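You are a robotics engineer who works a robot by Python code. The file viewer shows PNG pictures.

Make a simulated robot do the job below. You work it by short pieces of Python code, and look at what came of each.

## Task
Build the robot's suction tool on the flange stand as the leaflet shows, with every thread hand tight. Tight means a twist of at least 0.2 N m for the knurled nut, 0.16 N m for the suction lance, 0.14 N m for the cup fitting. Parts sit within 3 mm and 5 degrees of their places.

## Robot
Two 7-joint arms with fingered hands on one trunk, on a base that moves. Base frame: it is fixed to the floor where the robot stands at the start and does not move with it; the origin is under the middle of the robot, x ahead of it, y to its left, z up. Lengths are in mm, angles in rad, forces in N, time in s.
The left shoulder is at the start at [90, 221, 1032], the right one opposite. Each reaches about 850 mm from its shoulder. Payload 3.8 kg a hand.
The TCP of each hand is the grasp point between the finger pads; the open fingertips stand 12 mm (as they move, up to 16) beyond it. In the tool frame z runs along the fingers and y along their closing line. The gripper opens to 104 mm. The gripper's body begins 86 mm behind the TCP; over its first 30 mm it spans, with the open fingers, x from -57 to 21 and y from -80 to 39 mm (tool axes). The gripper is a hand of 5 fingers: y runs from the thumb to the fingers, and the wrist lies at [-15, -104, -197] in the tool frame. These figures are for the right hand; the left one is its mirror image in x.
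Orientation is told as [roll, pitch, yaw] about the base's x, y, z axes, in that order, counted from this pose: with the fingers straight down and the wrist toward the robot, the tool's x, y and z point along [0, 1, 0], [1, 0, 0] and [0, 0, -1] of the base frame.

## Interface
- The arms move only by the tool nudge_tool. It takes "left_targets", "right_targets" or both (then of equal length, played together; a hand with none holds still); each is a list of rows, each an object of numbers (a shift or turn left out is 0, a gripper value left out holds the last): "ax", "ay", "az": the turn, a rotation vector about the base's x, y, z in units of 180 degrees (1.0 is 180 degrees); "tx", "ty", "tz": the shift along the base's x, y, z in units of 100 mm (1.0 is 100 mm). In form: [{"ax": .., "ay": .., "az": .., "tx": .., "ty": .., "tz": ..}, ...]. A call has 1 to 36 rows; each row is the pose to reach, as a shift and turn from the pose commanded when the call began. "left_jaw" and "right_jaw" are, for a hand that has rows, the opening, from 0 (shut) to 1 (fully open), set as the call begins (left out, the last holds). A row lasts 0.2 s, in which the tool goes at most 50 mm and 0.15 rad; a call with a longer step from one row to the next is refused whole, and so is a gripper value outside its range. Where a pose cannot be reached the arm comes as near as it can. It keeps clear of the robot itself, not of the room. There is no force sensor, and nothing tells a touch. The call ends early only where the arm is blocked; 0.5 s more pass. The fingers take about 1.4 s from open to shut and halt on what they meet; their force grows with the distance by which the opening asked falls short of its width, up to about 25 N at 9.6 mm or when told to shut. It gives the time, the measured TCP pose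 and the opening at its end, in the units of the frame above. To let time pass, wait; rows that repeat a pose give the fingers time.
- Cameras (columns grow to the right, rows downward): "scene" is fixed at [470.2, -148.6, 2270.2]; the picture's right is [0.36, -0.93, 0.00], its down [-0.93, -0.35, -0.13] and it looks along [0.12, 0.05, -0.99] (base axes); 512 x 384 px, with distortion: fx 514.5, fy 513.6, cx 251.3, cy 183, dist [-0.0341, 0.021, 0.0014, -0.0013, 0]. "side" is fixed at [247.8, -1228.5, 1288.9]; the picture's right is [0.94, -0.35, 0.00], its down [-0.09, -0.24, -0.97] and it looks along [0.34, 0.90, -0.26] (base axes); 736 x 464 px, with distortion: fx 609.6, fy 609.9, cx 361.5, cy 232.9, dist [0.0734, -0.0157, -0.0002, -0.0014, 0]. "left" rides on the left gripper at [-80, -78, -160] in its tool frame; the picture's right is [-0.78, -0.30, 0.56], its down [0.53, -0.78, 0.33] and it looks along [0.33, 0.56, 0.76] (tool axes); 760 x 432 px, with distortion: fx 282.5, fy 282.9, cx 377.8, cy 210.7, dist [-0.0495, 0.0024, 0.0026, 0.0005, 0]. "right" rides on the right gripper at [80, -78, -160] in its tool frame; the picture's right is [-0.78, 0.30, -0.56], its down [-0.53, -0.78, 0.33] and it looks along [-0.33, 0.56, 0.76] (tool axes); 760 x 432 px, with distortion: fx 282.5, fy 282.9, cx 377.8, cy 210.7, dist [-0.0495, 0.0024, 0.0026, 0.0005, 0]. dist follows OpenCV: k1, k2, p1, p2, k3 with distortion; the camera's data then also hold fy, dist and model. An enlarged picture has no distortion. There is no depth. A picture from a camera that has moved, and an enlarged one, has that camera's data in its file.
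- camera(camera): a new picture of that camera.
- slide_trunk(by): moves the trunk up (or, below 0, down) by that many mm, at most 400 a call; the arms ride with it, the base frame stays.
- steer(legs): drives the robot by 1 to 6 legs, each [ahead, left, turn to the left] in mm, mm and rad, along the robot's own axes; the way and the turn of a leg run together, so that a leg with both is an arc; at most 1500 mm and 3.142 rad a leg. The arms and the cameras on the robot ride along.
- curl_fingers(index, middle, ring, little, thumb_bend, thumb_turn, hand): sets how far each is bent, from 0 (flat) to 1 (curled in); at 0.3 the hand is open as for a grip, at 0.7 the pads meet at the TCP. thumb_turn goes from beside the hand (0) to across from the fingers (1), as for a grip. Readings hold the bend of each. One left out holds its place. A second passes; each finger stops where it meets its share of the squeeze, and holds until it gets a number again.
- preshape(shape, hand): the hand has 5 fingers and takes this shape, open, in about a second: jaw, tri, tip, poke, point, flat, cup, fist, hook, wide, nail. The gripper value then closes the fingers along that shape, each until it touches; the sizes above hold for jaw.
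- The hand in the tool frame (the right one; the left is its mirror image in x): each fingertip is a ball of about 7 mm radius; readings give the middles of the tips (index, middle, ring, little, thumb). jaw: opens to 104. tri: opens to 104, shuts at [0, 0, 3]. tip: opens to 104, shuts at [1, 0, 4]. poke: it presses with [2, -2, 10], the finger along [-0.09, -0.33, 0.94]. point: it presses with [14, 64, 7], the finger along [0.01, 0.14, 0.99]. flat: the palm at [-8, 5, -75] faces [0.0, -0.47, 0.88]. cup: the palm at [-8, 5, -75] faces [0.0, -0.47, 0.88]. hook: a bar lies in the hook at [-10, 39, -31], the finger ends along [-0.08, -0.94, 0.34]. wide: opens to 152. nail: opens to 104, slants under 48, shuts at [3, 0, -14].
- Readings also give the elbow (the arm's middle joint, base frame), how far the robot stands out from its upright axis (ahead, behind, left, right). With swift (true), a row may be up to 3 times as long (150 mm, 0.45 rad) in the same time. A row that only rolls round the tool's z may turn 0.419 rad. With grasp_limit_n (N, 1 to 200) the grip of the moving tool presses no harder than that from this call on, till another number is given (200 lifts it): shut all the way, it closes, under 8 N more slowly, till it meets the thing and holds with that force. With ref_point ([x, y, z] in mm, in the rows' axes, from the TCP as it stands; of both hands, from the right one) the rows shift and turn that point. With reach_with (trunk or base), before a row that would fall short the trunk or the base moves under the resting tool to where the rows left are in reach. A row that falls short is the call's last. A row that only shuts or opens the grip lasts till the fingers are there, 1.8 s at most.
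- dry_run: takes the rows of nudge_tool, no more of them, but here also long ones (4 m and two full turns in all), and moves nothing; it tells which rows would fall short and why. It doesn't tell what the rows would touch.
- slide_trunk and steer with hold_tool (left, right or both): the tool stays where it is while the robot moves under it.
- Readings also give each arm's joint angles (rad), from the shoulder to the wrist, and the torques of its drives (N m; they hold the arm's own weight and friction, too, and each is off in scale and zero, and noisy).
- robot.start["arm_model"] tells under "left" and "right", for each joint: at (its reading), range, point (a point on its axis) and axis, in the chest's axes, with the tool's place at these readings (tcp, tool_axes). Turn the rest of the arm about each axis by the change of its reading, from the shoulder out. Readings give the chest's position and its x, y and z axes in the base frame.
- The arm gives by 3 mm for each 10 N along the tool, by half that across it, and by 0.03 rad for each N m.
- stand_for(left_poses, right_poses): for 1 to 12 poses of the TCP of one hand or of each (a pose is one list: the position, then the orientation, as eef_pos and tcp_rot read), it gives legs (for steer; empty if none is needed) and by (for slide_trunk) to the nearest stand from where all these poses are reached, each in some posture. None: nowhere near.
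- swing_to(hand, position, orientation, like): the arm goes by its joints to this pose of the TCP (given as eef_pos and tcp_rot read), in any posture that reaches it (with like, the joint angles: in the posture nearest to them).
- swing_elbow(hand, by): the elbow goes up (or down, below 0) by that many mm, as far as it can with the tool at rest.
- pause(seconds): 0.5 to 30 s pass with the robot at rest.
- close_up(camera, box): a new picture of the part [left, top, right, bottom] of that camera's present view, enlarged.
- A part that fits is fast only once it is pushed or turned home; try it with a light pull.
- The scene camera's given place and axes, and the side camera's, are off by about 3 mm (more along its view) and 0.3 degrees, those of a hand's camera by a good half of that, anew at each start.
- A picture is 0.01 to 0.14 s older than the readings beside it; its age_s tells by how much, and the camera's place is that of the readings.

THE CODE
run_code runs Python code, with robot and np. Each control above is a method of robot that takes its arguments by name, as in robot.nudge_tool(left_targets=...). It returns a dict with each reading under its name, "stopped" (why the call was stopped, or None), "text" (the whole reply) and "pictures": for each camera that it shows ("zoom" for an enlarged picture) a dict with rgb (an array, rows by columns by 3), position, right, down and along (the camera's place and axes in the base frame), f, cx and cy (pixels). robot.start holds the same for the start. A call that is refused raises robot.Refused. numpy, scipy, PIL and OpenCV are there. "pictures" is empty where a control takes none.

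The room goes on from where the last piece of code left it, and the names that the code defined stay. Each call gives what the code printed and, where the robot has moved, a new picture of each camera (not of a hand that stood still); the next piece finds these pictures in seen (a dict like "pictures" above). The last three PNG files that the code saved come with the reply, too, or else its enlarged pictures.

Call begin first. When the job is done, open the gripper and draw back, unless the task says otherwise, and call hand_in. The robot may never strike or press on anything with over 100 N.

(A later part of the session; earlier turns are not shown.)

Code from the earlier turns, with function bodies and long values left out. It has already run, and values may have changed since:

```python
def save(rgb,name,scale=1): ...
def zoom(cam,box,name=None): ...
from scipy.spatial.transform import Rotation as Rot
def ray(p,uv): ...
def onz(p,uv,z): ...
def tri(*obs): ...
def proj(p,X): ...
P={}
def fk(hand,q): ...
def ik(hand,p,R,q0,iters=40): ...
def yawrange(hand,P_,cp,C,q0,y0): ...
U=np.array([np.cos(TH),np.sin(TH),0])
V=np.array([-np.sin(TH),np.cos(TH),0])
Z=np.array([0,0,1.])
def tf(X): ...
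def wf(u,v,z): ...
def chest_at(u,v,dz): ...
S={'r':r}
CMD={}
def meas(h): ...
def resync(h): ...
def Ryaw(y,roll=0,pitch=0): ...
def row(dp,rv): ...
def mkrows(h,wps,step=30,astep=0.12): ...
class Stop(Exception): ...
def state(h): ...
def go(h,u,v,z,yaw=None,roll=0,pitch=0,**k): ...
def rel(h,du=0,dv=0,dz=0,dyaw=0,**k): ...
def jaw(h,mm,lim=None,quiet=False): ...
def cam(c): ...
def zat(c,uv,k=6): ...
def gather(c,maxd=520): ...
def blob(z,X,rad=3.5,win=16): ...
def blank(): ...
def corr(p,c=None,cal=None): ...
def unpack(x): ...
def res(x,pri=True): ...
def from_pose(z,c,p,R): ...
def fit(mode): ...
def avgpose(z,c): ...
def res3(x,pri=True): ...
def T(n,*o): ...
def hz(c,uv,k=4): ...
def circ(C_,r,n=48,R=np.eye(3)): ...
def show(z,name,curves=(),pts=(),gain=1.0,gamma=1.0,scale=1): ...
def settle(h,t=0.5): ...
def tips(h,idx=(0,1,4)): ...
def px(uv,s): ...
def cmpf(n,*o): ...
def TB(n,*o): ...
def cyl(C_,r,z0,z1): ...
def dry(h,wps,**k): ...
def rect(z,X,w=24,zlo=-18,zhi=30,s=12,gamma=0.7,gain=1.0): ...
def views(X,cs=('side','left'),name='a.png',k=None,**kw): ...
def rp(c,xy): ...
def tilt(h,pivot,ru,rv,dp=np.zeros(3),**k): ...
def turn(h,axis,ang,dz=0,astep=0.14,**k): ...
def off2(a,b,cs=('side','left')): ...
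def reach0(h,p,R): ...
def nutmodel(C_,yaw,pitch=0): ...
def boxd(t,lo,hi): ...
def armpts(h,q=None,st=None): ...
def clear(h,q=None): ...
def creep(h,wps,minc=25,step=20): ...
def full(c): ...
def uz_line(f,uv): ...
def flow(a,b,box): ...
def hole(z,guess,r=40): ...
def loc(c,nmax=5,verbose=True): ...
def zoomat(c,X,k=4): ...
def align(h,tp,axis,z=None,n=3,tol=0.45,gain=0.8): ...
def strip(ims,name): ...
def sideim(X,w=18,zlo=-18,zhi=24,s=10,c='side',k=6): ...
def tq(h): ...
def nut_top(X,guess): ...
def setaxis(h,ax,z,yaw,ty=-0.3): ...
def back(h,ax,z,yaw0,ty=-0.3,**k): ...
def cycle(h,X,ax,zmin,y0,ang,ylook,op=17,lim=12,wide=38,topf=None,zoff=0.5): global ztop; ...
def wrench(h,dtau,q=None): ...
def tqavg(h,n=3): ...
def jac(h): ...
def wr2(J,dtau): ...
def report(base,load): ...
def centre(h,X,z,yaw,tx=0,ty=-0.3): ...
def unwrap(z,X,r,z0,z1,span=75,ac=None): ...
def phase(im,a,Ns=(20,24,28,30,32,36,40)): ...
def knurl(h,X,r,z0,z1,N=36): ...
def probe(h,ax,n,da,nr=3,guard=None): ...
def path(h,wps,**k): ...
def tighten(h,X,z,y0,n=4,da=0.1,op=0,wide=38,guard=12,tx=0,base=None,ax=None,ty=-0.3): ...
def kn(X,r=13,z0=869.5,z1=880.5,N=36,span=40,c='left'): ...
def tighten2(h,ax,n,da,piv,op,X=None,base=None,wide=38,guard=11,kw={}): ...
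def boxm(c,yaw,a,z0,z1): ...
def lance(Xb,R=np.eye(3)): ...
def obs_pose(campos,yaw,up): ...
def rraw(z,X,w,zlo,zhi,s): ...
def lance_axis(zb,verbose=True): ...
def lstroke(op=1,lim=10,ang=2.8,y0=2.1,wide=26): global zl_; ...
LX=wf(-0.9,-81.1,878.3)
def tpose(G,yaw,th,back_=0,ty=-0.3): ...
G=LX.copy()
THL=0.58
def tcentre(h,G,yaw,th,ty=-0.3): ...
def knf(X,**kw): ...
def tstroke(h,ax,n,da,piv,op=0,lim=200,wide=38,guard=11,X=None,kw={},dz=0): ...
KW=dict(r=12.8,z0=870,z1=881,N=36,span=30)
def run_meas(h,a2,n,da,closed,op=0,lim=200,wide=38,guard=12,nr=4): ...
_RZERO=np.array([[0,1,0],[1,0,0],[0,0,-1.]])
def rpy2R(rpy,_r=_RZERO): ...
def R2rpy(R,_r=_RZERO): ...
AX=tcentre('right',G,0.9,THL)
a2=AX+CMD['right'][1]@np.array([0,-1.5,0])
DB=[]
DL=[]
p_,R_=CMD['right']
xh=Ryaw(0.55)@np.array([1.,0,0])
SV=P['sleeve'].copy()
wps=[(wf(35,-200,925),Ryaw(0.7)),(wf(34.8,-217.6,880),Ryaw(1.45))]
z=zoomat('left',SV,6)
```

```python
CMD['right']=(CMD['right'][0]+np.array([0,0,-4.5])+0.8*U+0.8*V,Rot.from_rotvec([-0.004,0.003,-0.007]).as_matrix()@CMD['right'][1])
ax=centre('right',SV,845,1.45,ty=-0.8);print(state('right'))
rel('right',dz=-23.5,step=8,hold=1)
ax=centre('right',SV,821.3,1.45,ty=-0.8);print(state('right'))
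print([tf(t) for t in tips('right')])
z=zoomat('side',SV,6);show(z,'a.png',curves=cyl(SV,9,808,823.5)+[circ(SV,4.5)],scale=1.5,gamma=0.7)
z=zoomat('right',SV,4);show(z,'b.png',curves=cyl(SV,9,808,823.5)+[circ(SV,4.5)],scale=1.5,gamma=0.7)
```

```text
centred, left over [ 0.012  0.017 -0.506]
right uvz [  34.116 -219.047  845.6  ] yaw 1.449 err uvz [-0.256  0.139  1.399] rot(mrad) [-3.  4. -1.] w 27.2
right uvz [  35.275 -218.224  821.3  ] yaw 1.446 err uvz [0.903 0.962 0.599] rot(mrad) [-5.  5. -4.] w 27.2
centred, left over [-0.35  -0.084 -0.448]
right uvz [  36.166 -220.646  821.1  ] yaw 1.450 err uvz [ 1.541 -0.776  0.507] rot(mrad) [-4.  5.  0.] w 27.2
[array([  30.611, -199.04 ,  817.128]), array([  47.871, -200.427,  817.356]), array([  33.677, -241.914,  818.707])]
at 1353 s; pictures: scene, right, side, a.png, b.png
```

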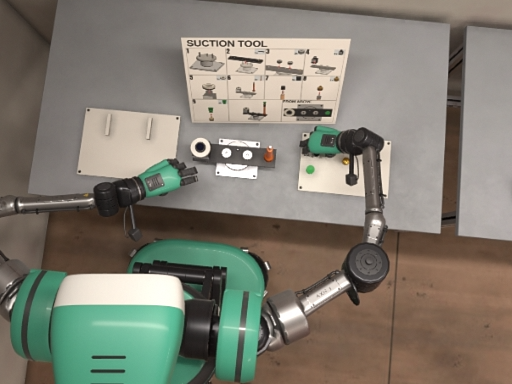

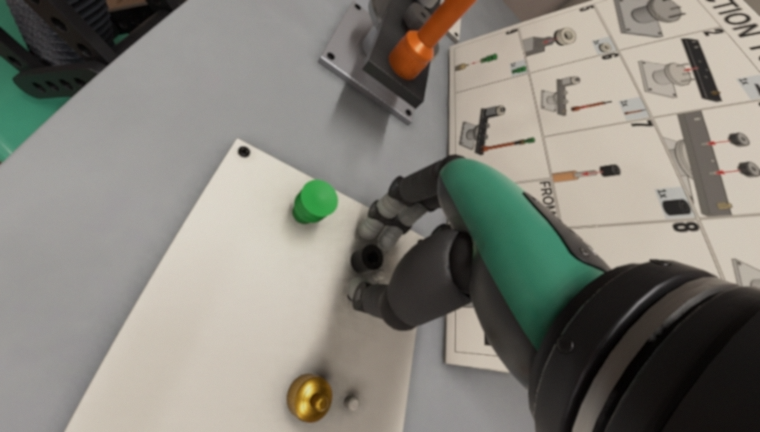

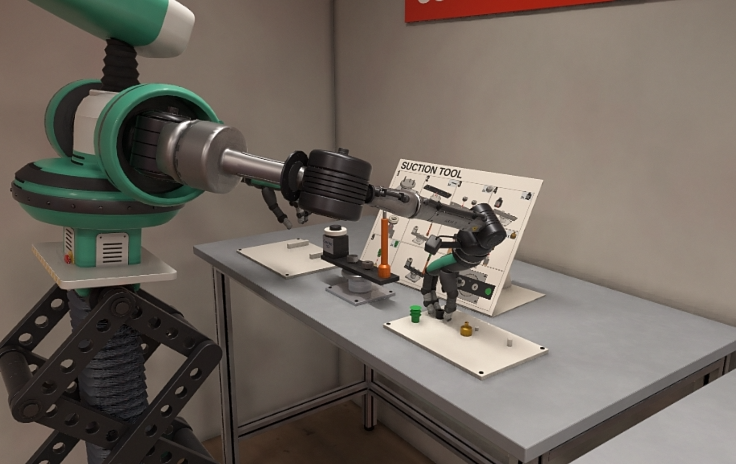

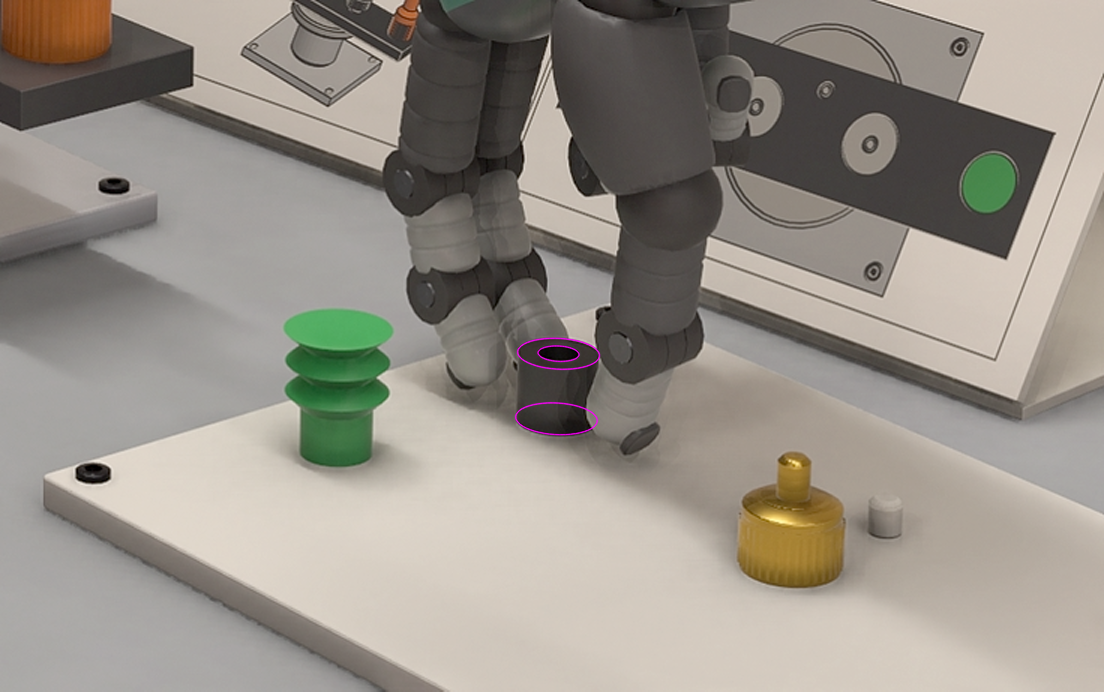

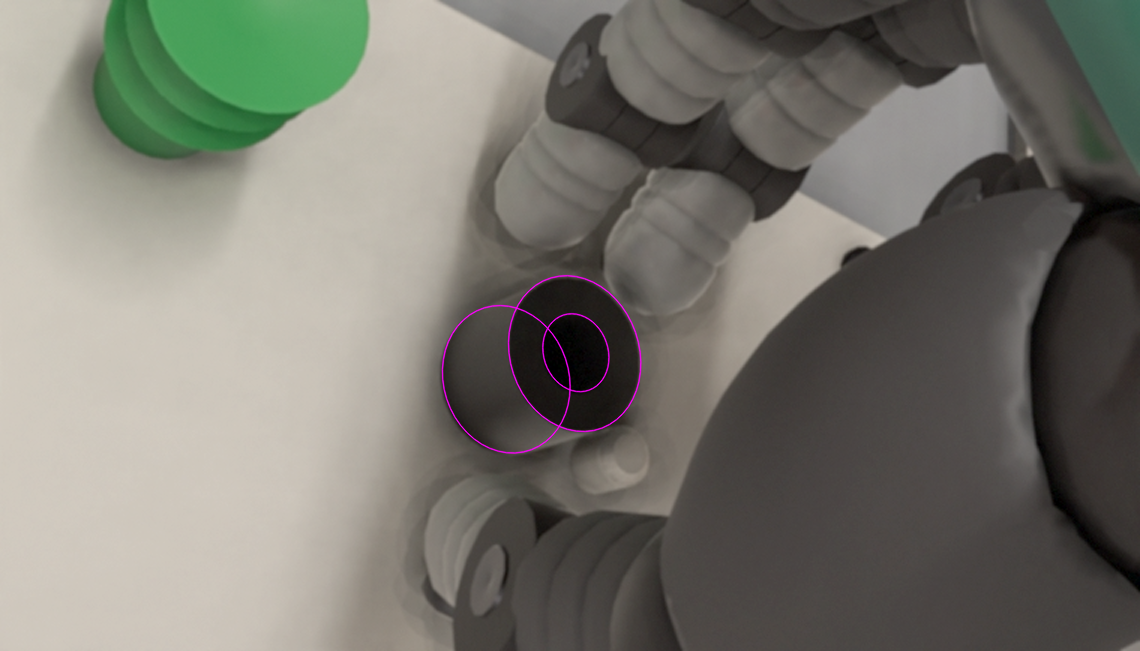

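```python
rel('right',dz=-0.7,quiet=True)
jaw('right',6.5,lim=7);jaw('right',6.5)
hp0=loc('right');ST=hp0[1].T@(SV-hp0[0]);print(ST)
z=zoomat('right',SV,4);show(z,'a.png',curves=cyl(SV,9,808,823.5)+[circ(SV,4.5)],scale=1.5,gamma=0.6)
rel('right',dz=12,step=4,hold=1)
hp=loc('right');Xs=hp[0]+hp[1]@ST
z=zoomat('side',Xs,6);show(z,'b.png',curves=cyl(Xs,9,Xs[2]-15.5,Xs[2])+[circ(Xs,4.5)],scale=1.5,gamma=0.6)
z=zoomat('right',Xs,4);show(z,'c.png',curves=cyl(Xs,9,Xs[2]-15.5,Xs[2])+[circ(Xs,4.5)],scale=1.5,gamma=0.6)
print(S['r']['right_fingertips'])
```

```text
right uvz [  36.289 -220.576  820.8  ] yaw 1.450 err uvz [ 1.664 -0.706  0.907] rot(mrad) [-4.  7.  0.] w 12.6 [[8.5, 13.7, 4.0], [-9.3, 11.1, 4.4], [-25.3, -7.4, -60.1], [-36.8, -8.0, -66.0], [-0.2, -11.8, 2.8]]
right uvz [  36.289 -220.576  820.7  ] yaw 1.450 err uvz [ 1.664 -0.706  0.807] rot(mrad) [-4.  7.  0.] w 12.6 [[8.5, 13.7, 4.0], [-9.3, 11.1, 4.4], [-25.2, -6.1, -64.2], [-35.9, -7.9, -69.0], [-0.2, -11.8, 2.8]]
loc right ['rNL', 'sNR', 'sFR'] rms 0.02 tcp [  35.377 -218.904  821.246] vs cmd [0.753 0.967 1.353]
[ 0.757  1.184 -2.264]
right uvz [  34.449 -219.345  832.6  ] yaw 1.450 err uvz [-0.175  0.525  0.707] rot(mrad) [-4.  5.  0.] w 12.6
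loc right ['rNL', 'sNR', 'sFR', 'sNL'] rms 0.03 tcp [  34.642 -218.942  832.264] vs cmd [0.018 0.928 0.372]
[[8.5, 13.7, 4.0], [-9.3, 11.1, 4.4], [-24.8, -5.0, -64.9], [-37.2, -5.9, -70.4], [-0.2, -11.8, 2.8]]
at 1356 s; pictures: scene, right, side, a.png, b.png, c.png
```

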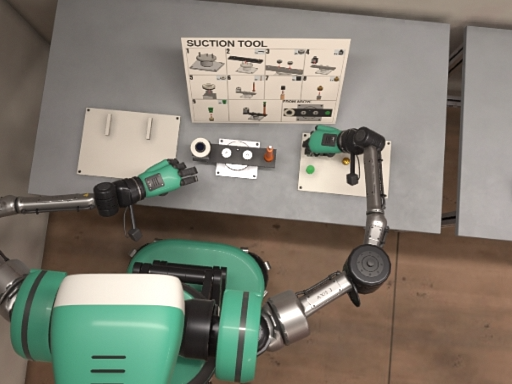

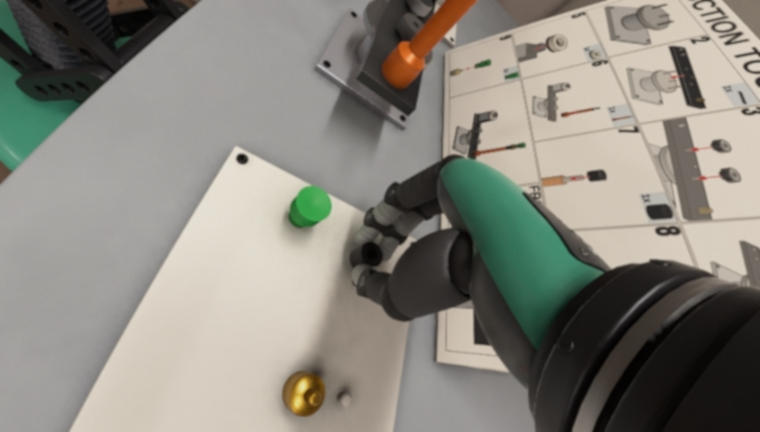

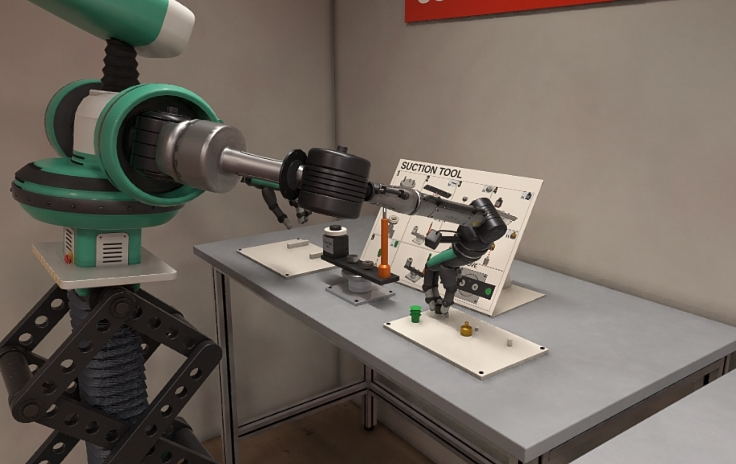

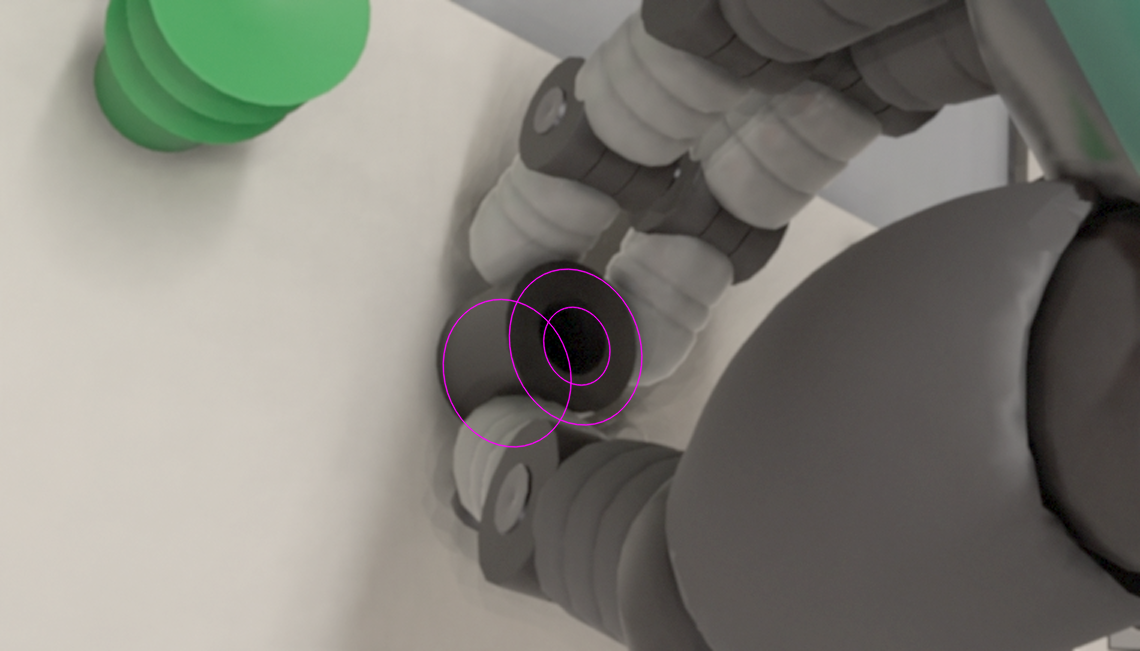

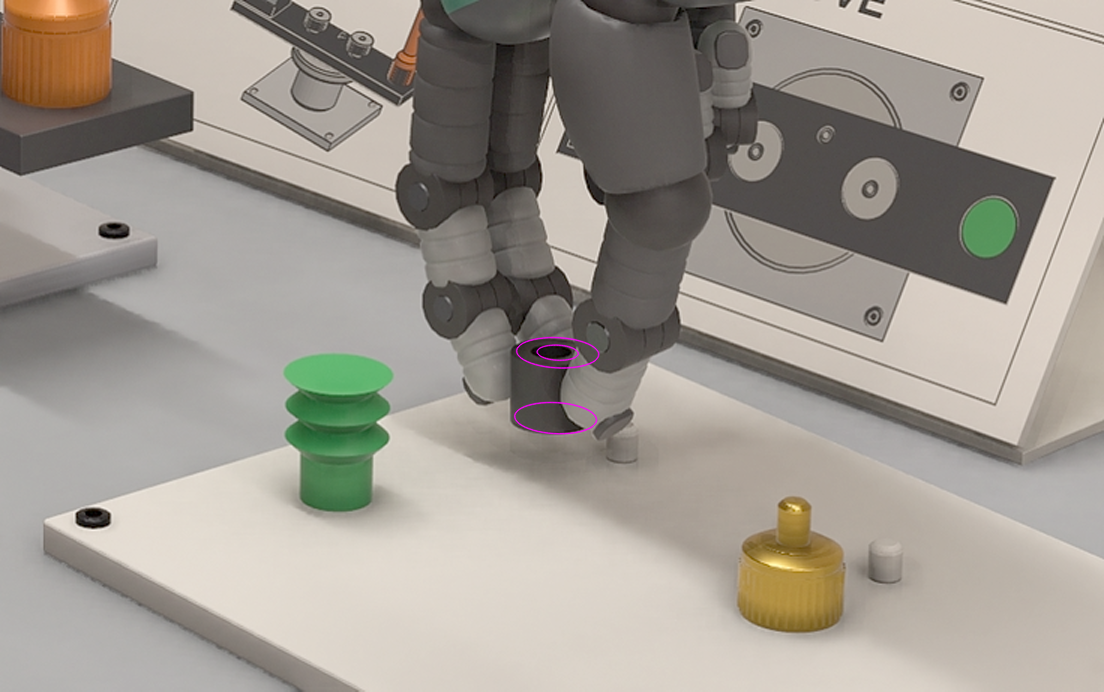

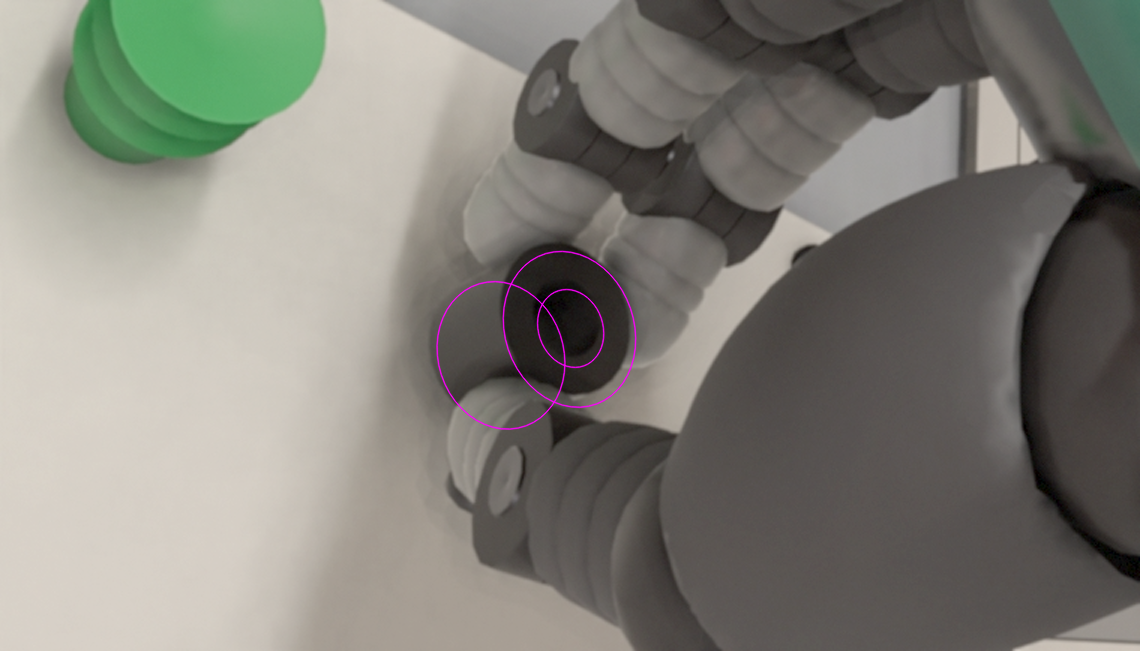

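```python
ST=np.array([0.95,2.5,-2.3])
path('right',[(wf(34,-219,900),Ryaw(1.45)),(wf(20,-200,1000),Ryaw(0.6)),(wf(0,-150,1045),Ryaw(0.0))],step=15,astep=0.09)
print(S['r']['right_joint angles'],S['r']['right_fingertips'])
loc('left')
PT=LX.copy();PT[2]=1014.5
views(PT,cs=('side','left'),name='a.png',w=20,zlo=-35,zhi=15,s=12,k={'side':6,'left':6})
hp=loc('right');Xs=hp[0]+hp[1]@ST
z=zoomat('right',Xs,4);show(z,'c.png',curves=cyl(Xs,9,Xs[2]-15.5,Xs[2])+[circ(Xs,4.5)],scale=1.5,gamma=0.6)
```

```text
right uvz [  -0.5   -149.088 1048.1  ] yaw -0.006 err uvz [-0.5    0.912  3.1  ] rot(mrad) [ 3.  3. -6.] w 12.9
[1.831, 1.429, -1.499, 2.136, 1.278, -1.258, 0.757] [[8.2, 13.8, 4.0], [-8.3, 10.6, 3.2], [-25.3, -5.2, -65.4], [-36.8, -5.7, -71.3], [1.0, -12.6, 2.2]]
loc left ['sNL', 'sNR', 'lFR', 'rNL', 'rNR'] rms 0.03 tcp [-94.013 126.908 958.635] vs cmd [-1.172  1.518 -0.044]
loc right ['sNR', 'rNL', 'sNL', 'sFL', 'rFL'] rms 0.02 tcp [   1.15  -149.255 1047.988] vs cmd [1.15  0.745 2.988]
at 1361 s; pictures: scene, right, side, a.png, c.png
```

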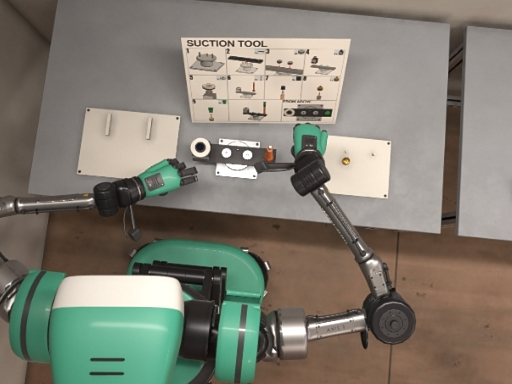

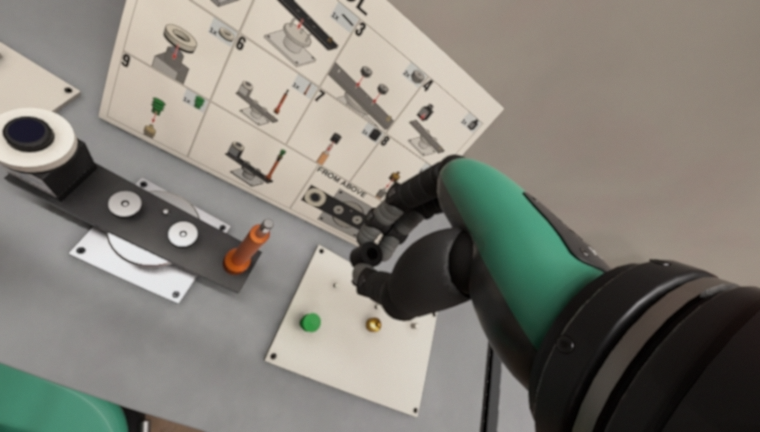

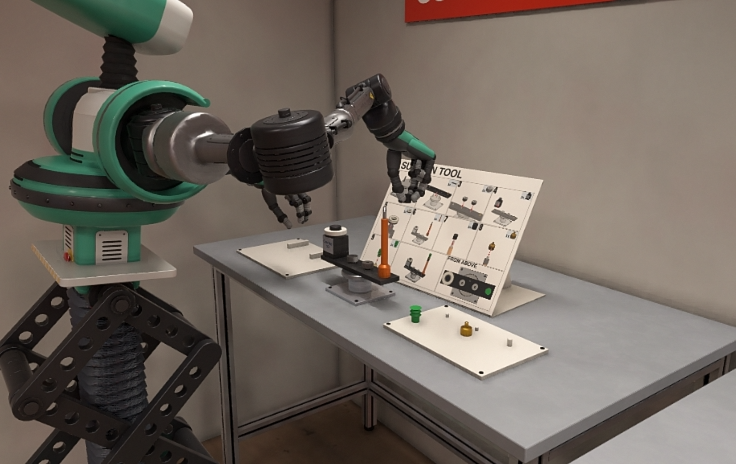

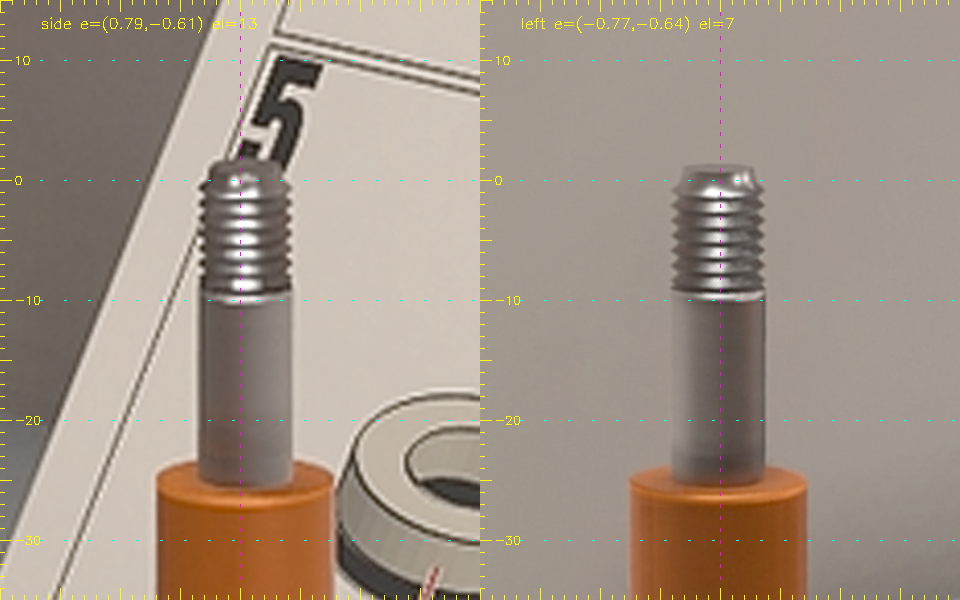

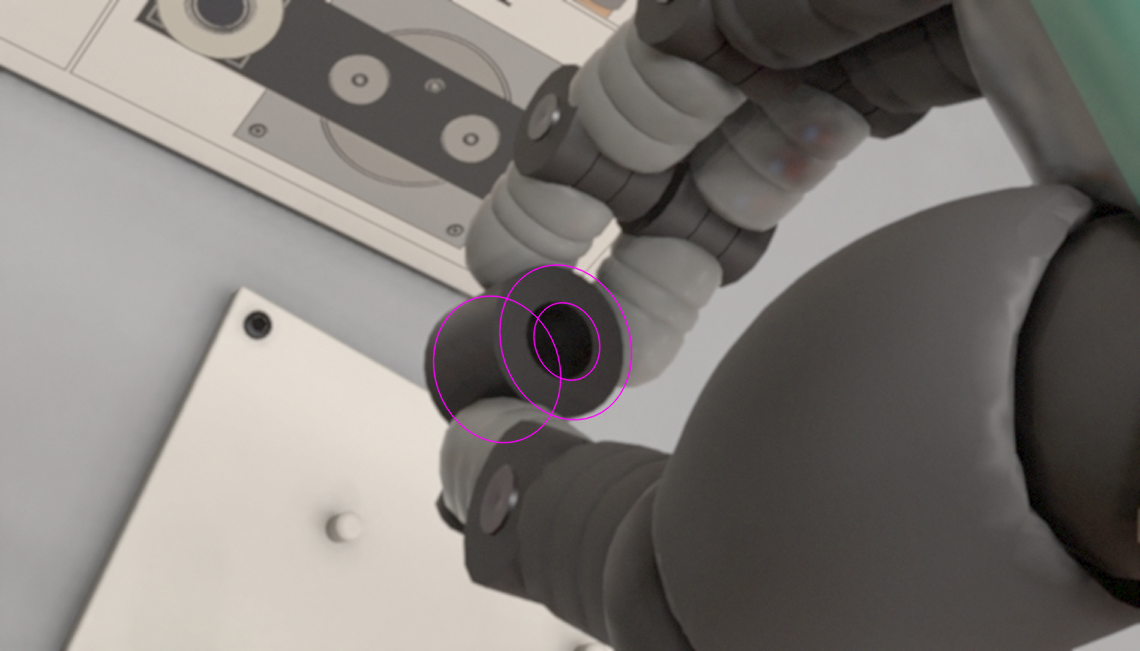

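```python
PT=wf(-0.55,-81.4,1015.5)
ST=np.array([1.6,2.2,-2.0])
p_=PT+(5+15.5)*Z-Ryaw(0)@ST-(hp[0]-CMD['right'][0])
path('right',[(p_+8*Z,Ryaw(0)),(p_,Ryaw(0))],step=15,hold=1)
X=align('right',ST,PT,z=PT[2]+4+15.5,n=2)
loc('left',verbose=False)
views(PT,cs=('side','left'),name='a.png',w=22,zlo=-18,zhi=30,s=12,k={'side':6,'left':6},gamma=0.6)
hp=loc('right');Xs=hp[0]+hp[1]@ST
z=zoomat('right',Xs,4);show(z,'c.png',curves=cyl(Xs,9,Xs[2]-15.5,Xs[2])+[circ(Xs,4.5)],scale=1.5,gamma=0.6)
print(S['r']['right_fingertips'])
```

```text
right uvz [  -4.635  -82.933 1030.4  ] yaw -0.005 err uvz [-0.735  0.812 -0.612] rot(mrad) [ 3.  5. -5.] w 13.0
part at [  -1.912  -80.528 1033.224] off [-1.362  0.872]
part at [  -0.471  -81.052 1034.094] off [0.079 0.348]
loc right ['sNR', 'sNL', 'rNL', 'lFR'] rms 0.03 tcp [  -2.696  -82.639 1032.1  ] vs cmd [ 0.114  1.803 -0.333]
[[8.2, 13.8, 4.0], [-8.3, 10.6, 3.2], [-25.3, -5.2, -65.4], [-36.8, -5.7, -71.3], [1.0, -12.6, 2.2]]
at 1363 s; pictures: scene, right, side, a.png, c.png
```

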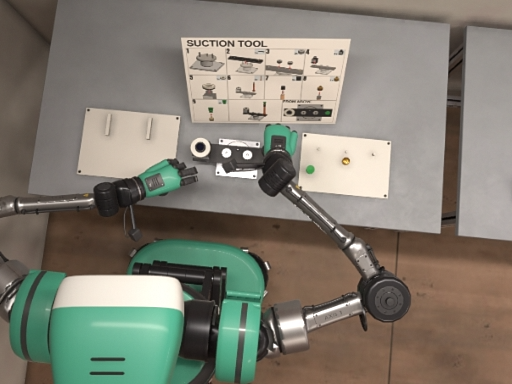

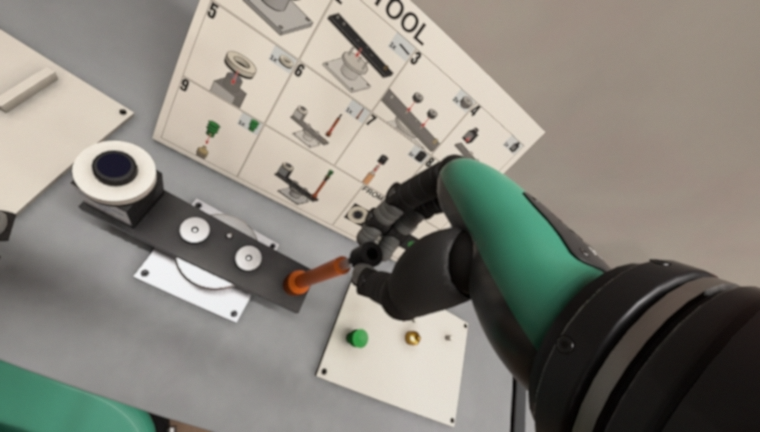

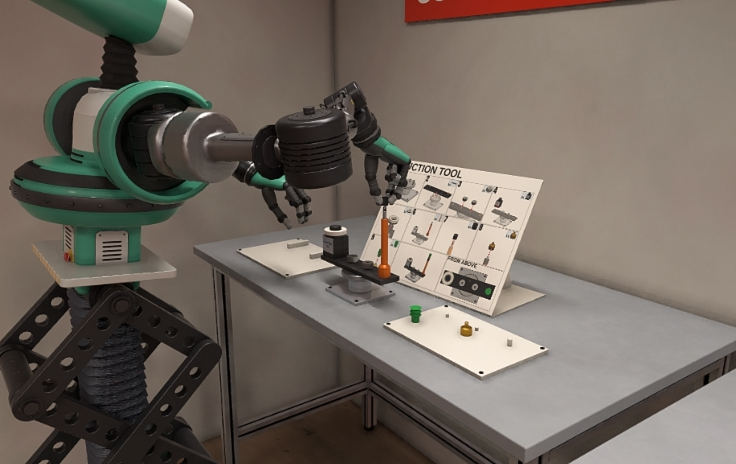

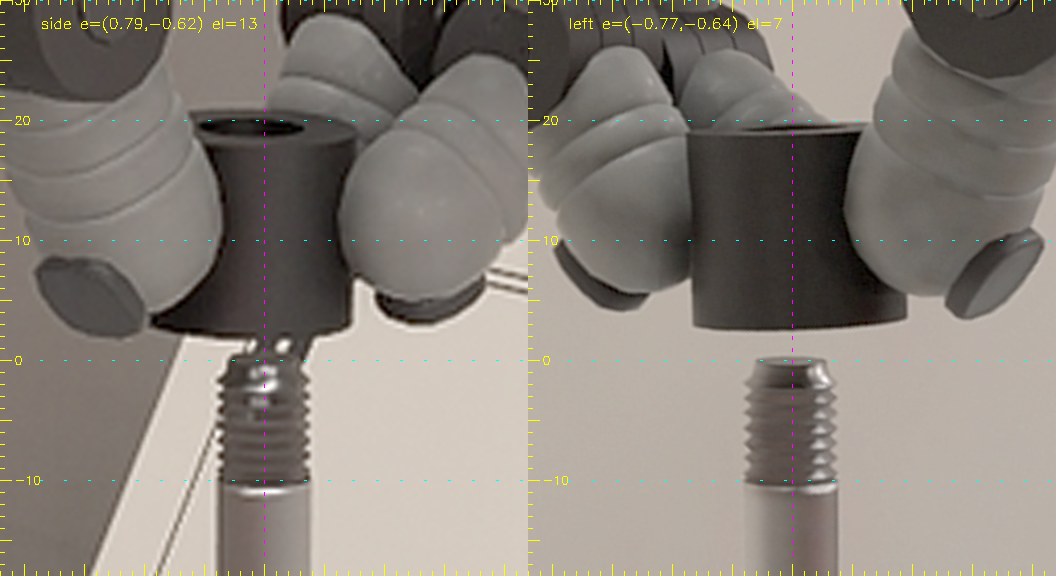

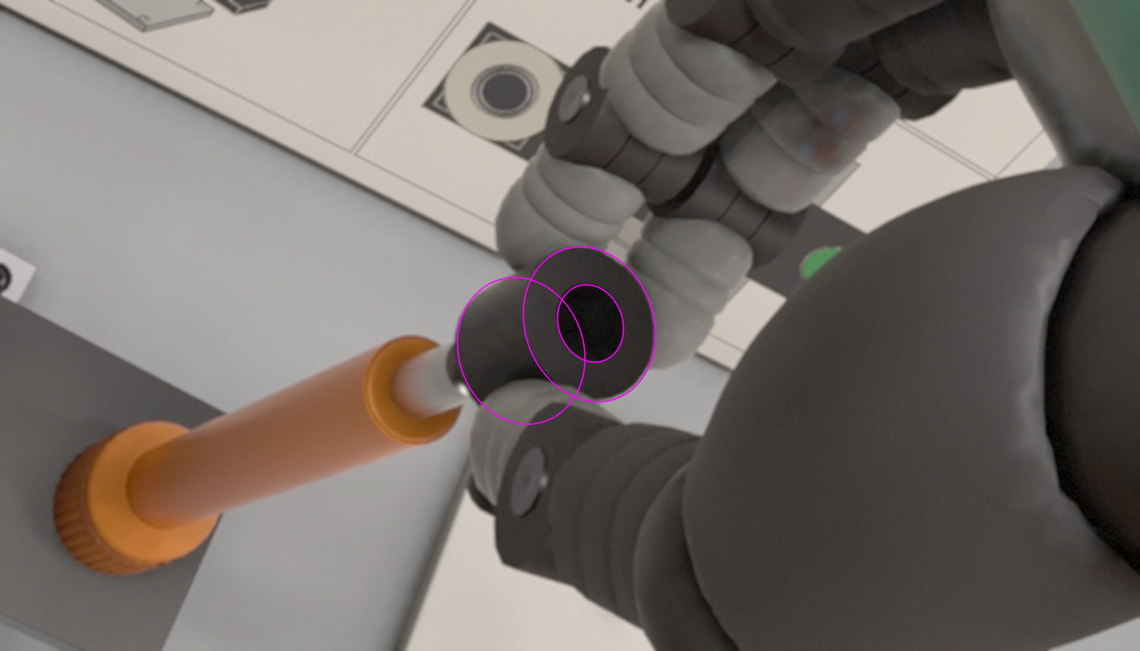

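```python
tilt('right',PT+3.5*Z,0,-0.03,dp=1.3*U-0.7*V-1.0*Z,hold=2)
loc('left',verbose=False)
views(PT,cs=('side','left'),name='a.png',w=22,zlo=-18,zhi=30,s=12,k={'side':6,'left':6},gamma=0.6)
```

```text
right uvz [  -2.971  -84.427 1031.5  ] yaw -0.004 err uvz [-1.059  0.715  0.141] rot(mrad) [ 0.  3. -4.] w 13.0
at 1364 s; pictures: scene, side, a.png
```

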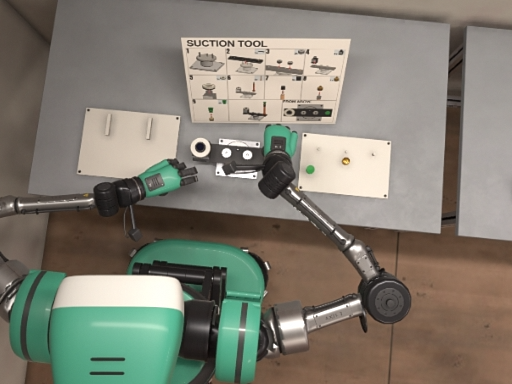

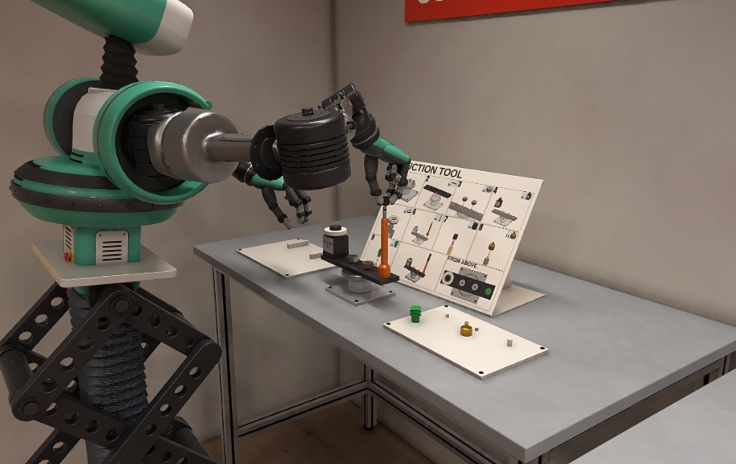

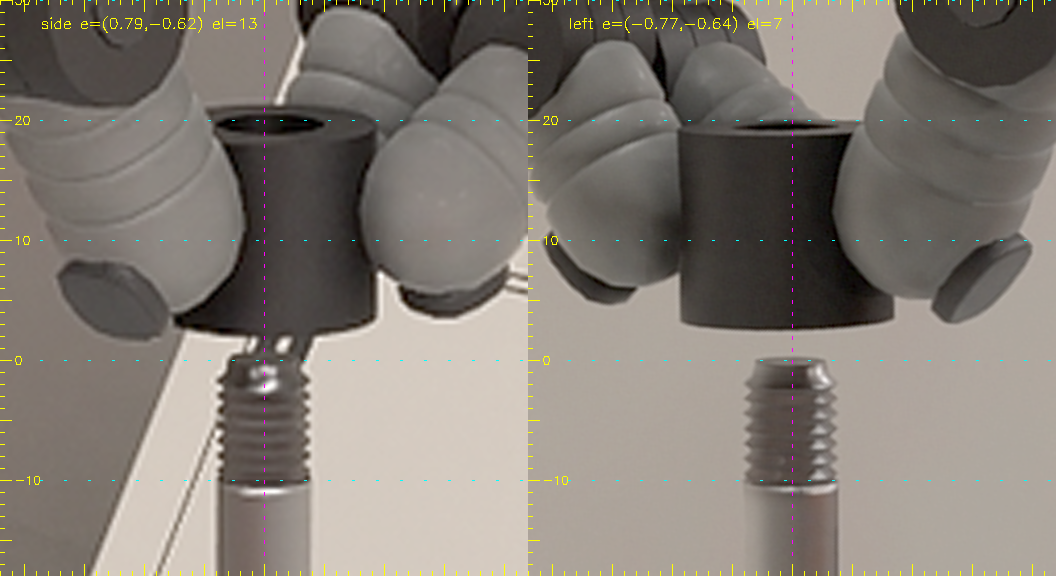

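```python
t0=tqavg('right');J=jac('right')
for dz in (-3.5,-3,-3):
    rel('right',dz=dz,du=-0.1,hold=1)
    t=tqavg('right',2);w=wr2(J,t-t0);print(np.round(w,2))
    if w[2]<-3.5: break
loc('left',verbose=False)
views(PT,cs=('side','left'),name='a.png',w=22,zlo=-28,zhi=20,s=12,k={'side':6,'left':6},gamma=0.6)
```

```text
right uvz [  -1.874  -84.209 1028.2  ] yaw -0.004 err uvz [0.138 0.933 0.341] rot(mrad) [ 0.  3. -4.] w 12.1
[ 0.79  0.29 -0.89 -0.01  0.    0.  ]
right uvz [  -3.516  -84.9   1024.4  ] yaw -0.004 err uvz [-1.404  0.243 -0.459] rot(mrad) [ 0.  3. -4.] w 12.9
[ 0.03 -0.4  -0.2  -0.   -0.   -0.01]
right uvz [  -2.279  -84.928 1023.1  ] yaw -0.004 err uvz [-0.067  0.214  1.241] rot(mrad) [ 0.  3. -4.] w 13.0
[ 0.68  0.14 -0.75 -0.01 -0.   -0.04]
at 1368 s; pictures: scene, right, side, a.png
```

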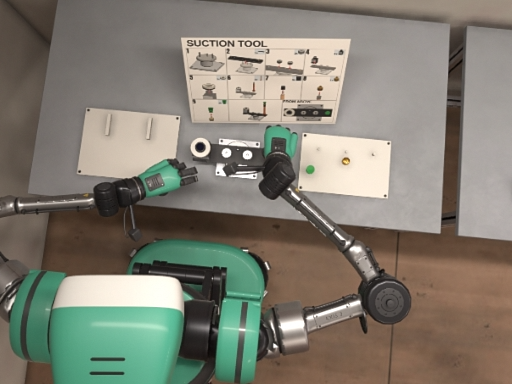

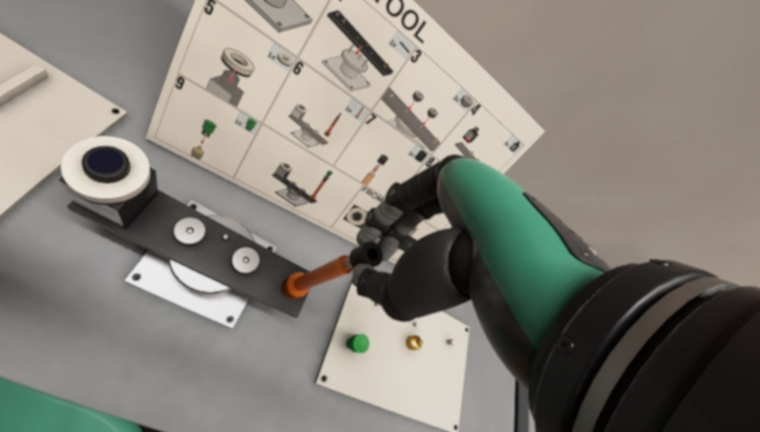

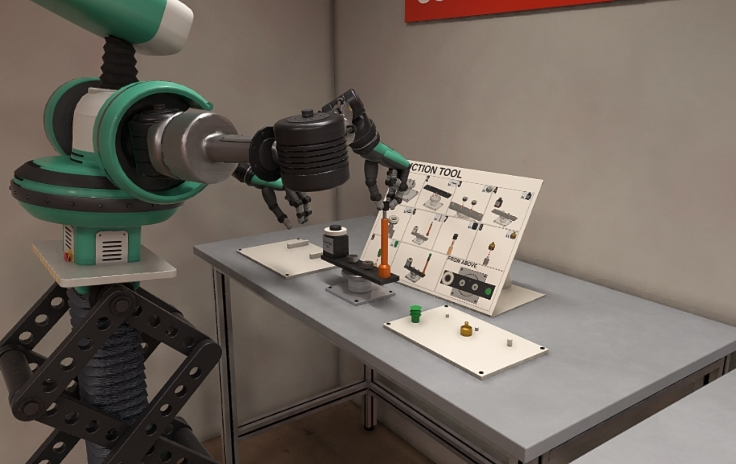

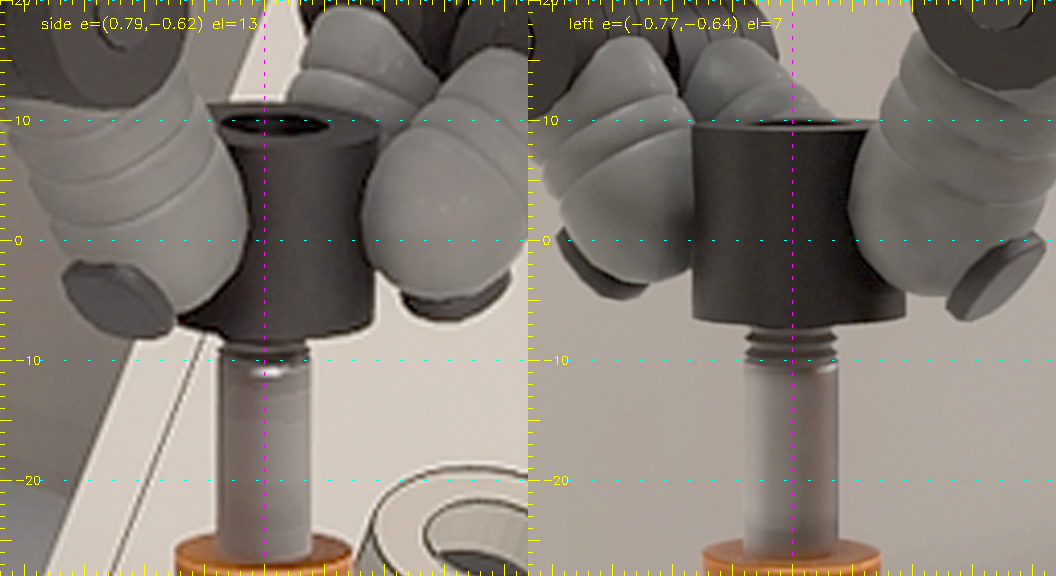

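```python
rel('right',dv=0.5,dz=-4,hold=1)
for dz in (-5,-5,-3,-2,-1.5,-1.5,-1.5):
    rel('right',dz=dz,hold=1)
    t=tqavg('right',2);w=wr2(J,t-t0);print(np.round(w,2))
    if w[2]<-4.5: break
loc('left',verbose=False)
views(PT,cs=('side','left'),name='a.png',w=22,zlo=-38,zhi=10,s=12,k={'side':6,'left':6},gamma=0.6)
```

```text
right uvz [  -2.954  -84.743 1018.7  ] yaw -0.004 err uvz [-0.742 -0.1    0.841] rot(mrad) [ 0.  3. -4.] w 13.0
right uvz [  -1.672  -83.85  1012.9  ] yaw -0.004 err uvz [0.54  0.792 0.041] rot(mrad) [ 0.  3. -4.] w 13.0
[-0.11 -0.13  0.37  0.01 -0.01 -0.03]
right uvz [  -1.665  -84.578 1007.5  ] yaw -0.002 err uvz [ 0.548  0.064 -0.359] rot(mrad) [ 2.  3. -2.] w 13.0
[-0.1  -0.12  0.08  0.   -0.02 -0.04]
right uvz [  -1.375  -84.658 1006.9  ] yaw -0.004 err uvz [ 0.837 -0.015  2.041] rot(mrad) [ 0.  3. -4.] w 13.1
[ 0.48 -0.59 -0.18 -0.02 -0.01 -0.05]
right uvz [  -3.138  -84.277 1003.3  ] yaw -0.002 err uvz [-0.925  0.365  0.441] rot(mrad) [ 0.  3. -2.] w 13.1
[-0.22 -0.14  0.03  0.01 -0.01 -0.03]
right uvz [  -2.381  -83.033 1003.   ] yaw -0.004 err uvz [-0.169  1.609  1.641] rot(mrad) [ 0.  3. -4.] w 13.1
[-0.42 -0.19 -0.65 -0.   -0.01 -0.04]
right uvz [  -3.249  -82.795 1001.1  ] yaw -0.006 err uvz [-1.037  1.847  1.241] rot(mrad) [ 2.  1. -6.] w 13.3
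[ 0.13  0.08 -3.6   0.01 -0.01 -0.03]
right uvz [  -3.153  -82.822 1000.9  ] yaw -0.006 err uvz [-0.941  1.821  2.541] rot(mrad) [ 2.  1. -6.] w 13.4
[-0.13  0.05 -4.21 -0.   -0.01 -0.  ]
at 1374 s; pictures: scene, right, side, a.png
```

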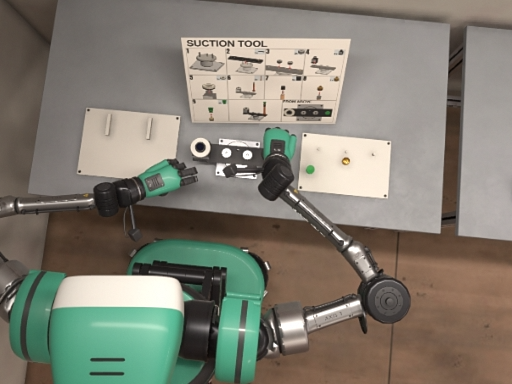

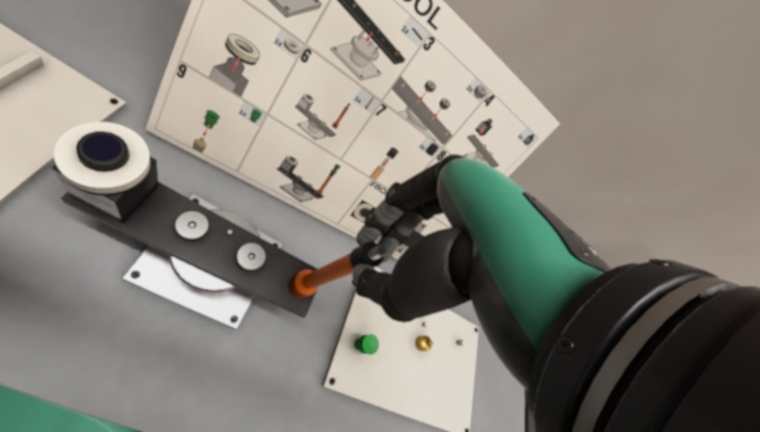

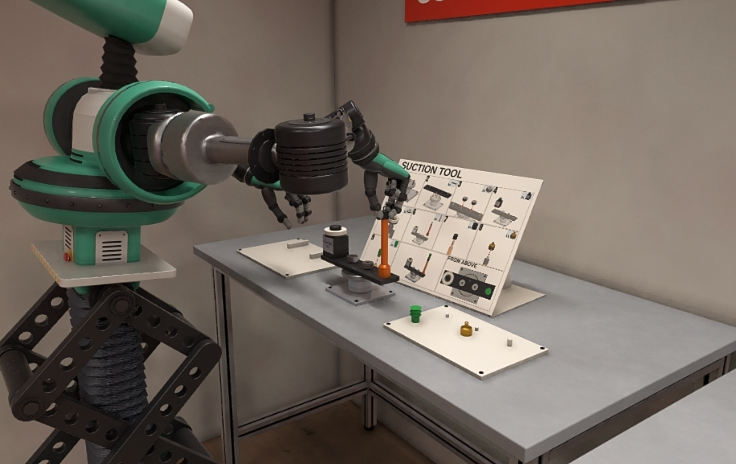

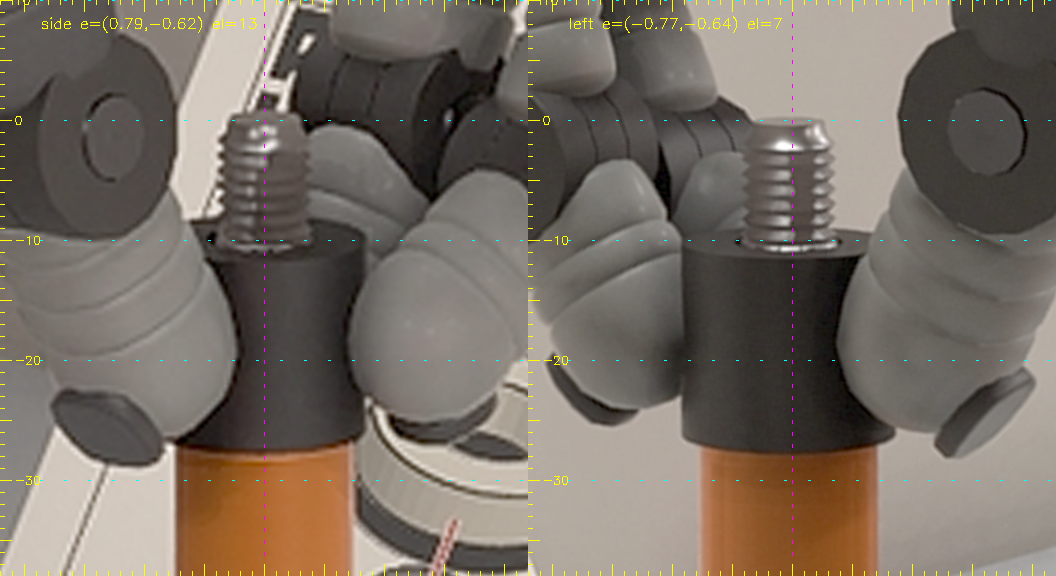

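```python
for dz in (-2,5,2,1.5):
    rel('right',dz=dz,hold=1)
    t=tqavg('right',2);w=wr2(J,t-t0);print(np.round(w,2))
loc('left',verbose=False)
views(PT,cs=('side','left'),name='a.png',w=22,zlo=-38,zhi=10,s=12,k={'side':6,'left':6},gamma=0.6)
rel('right',dz=-7.5,step=3,hold=1);t=tqavg('right',2);w=wr2(J,t-t0);print(np.round(w,2))
rel('right',dz=3.5,hold=1)
jaw('right',32)
rel('right',dz=50,step=15)
loc('left',verbose=False)
views(PT,cs=('side','left'),name='b.png',w=22,zlo=-38,zhi=10,s=12,k={'side':6,'left':6},gamma=0.6)
```

```text
right uvz [  -2.048  -83.332 1000.1  ] yaw -0.004 err uvz [0.164 1.31  3.741] rot(mrad) [ 1. -2. -4.] w 13.8
[-0.03  0.35 -6.14  0.   -0.01  0.01]
right uvz [  -0.893  -84.79  1002.3  ] yaw -0.005 err uvz [ 1.319 -0.148  0.941] rot(mrad) [ 0.  4. -5.] w 13.7
[ 0.4  -0.15 -1.3  -0.01 -0.    0.02]
right uvz [  -1.908  -83.578 1004.8  ] yaw -0.005 err uvz [0.304 1.064 1.441] rot(mrad) [ 0.  4. -5.] w 13.7
[-0.33 -0.52  0.39  0.01  0.01  0.01]
right uvz [  -2.427  -83.954 1005.   ] yaw -0.005 err uvz [-0.214  0.688  0.141] rot(mrad) [ 0.  4. -5.] w 12.1
[-0.24 -0.43  0.92 -0.   -0.   -0.  ]
right uvz [  -2.385  -85.314 1001.5  ] yaw -0.004 err uvz [-0.173 -0.671  4.141] rot(mrad) [ 2. -0. -4.] w 11.5
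[ 0.35  0.45 -6.09  0.01 -0.    0.01]
right uvz [  -1.857  -84.525 1000.9  ] yaw -0.003 err uvz [0.355 0.117 0.041] rot(mrad) [-2.  5. -3.] w 10.6
right uvz [  -1.665  -84.578 1000.4  ] yaw -0.005 err uvz [ 0.548  0.064 -0.459] rot(mrad) [-2.  5. -5.] w 31.7 [[7.5, 22.8, 4.5], [-8.9, 22.8, 3.2], [-25.6, -6.2, -57.3], [-37.6, -9.3, -63.1], [0.3, -22.8, 2.4]]
right uvz [  -1.224  -83.351 1052.9  ] yaw -0.005 err uvz [0.988 1.291 2.041] rot(mrad) [-2.  5. -5.] w 31.8
at 1382 s; pictures: scene, right, side, a.png, b.png
```

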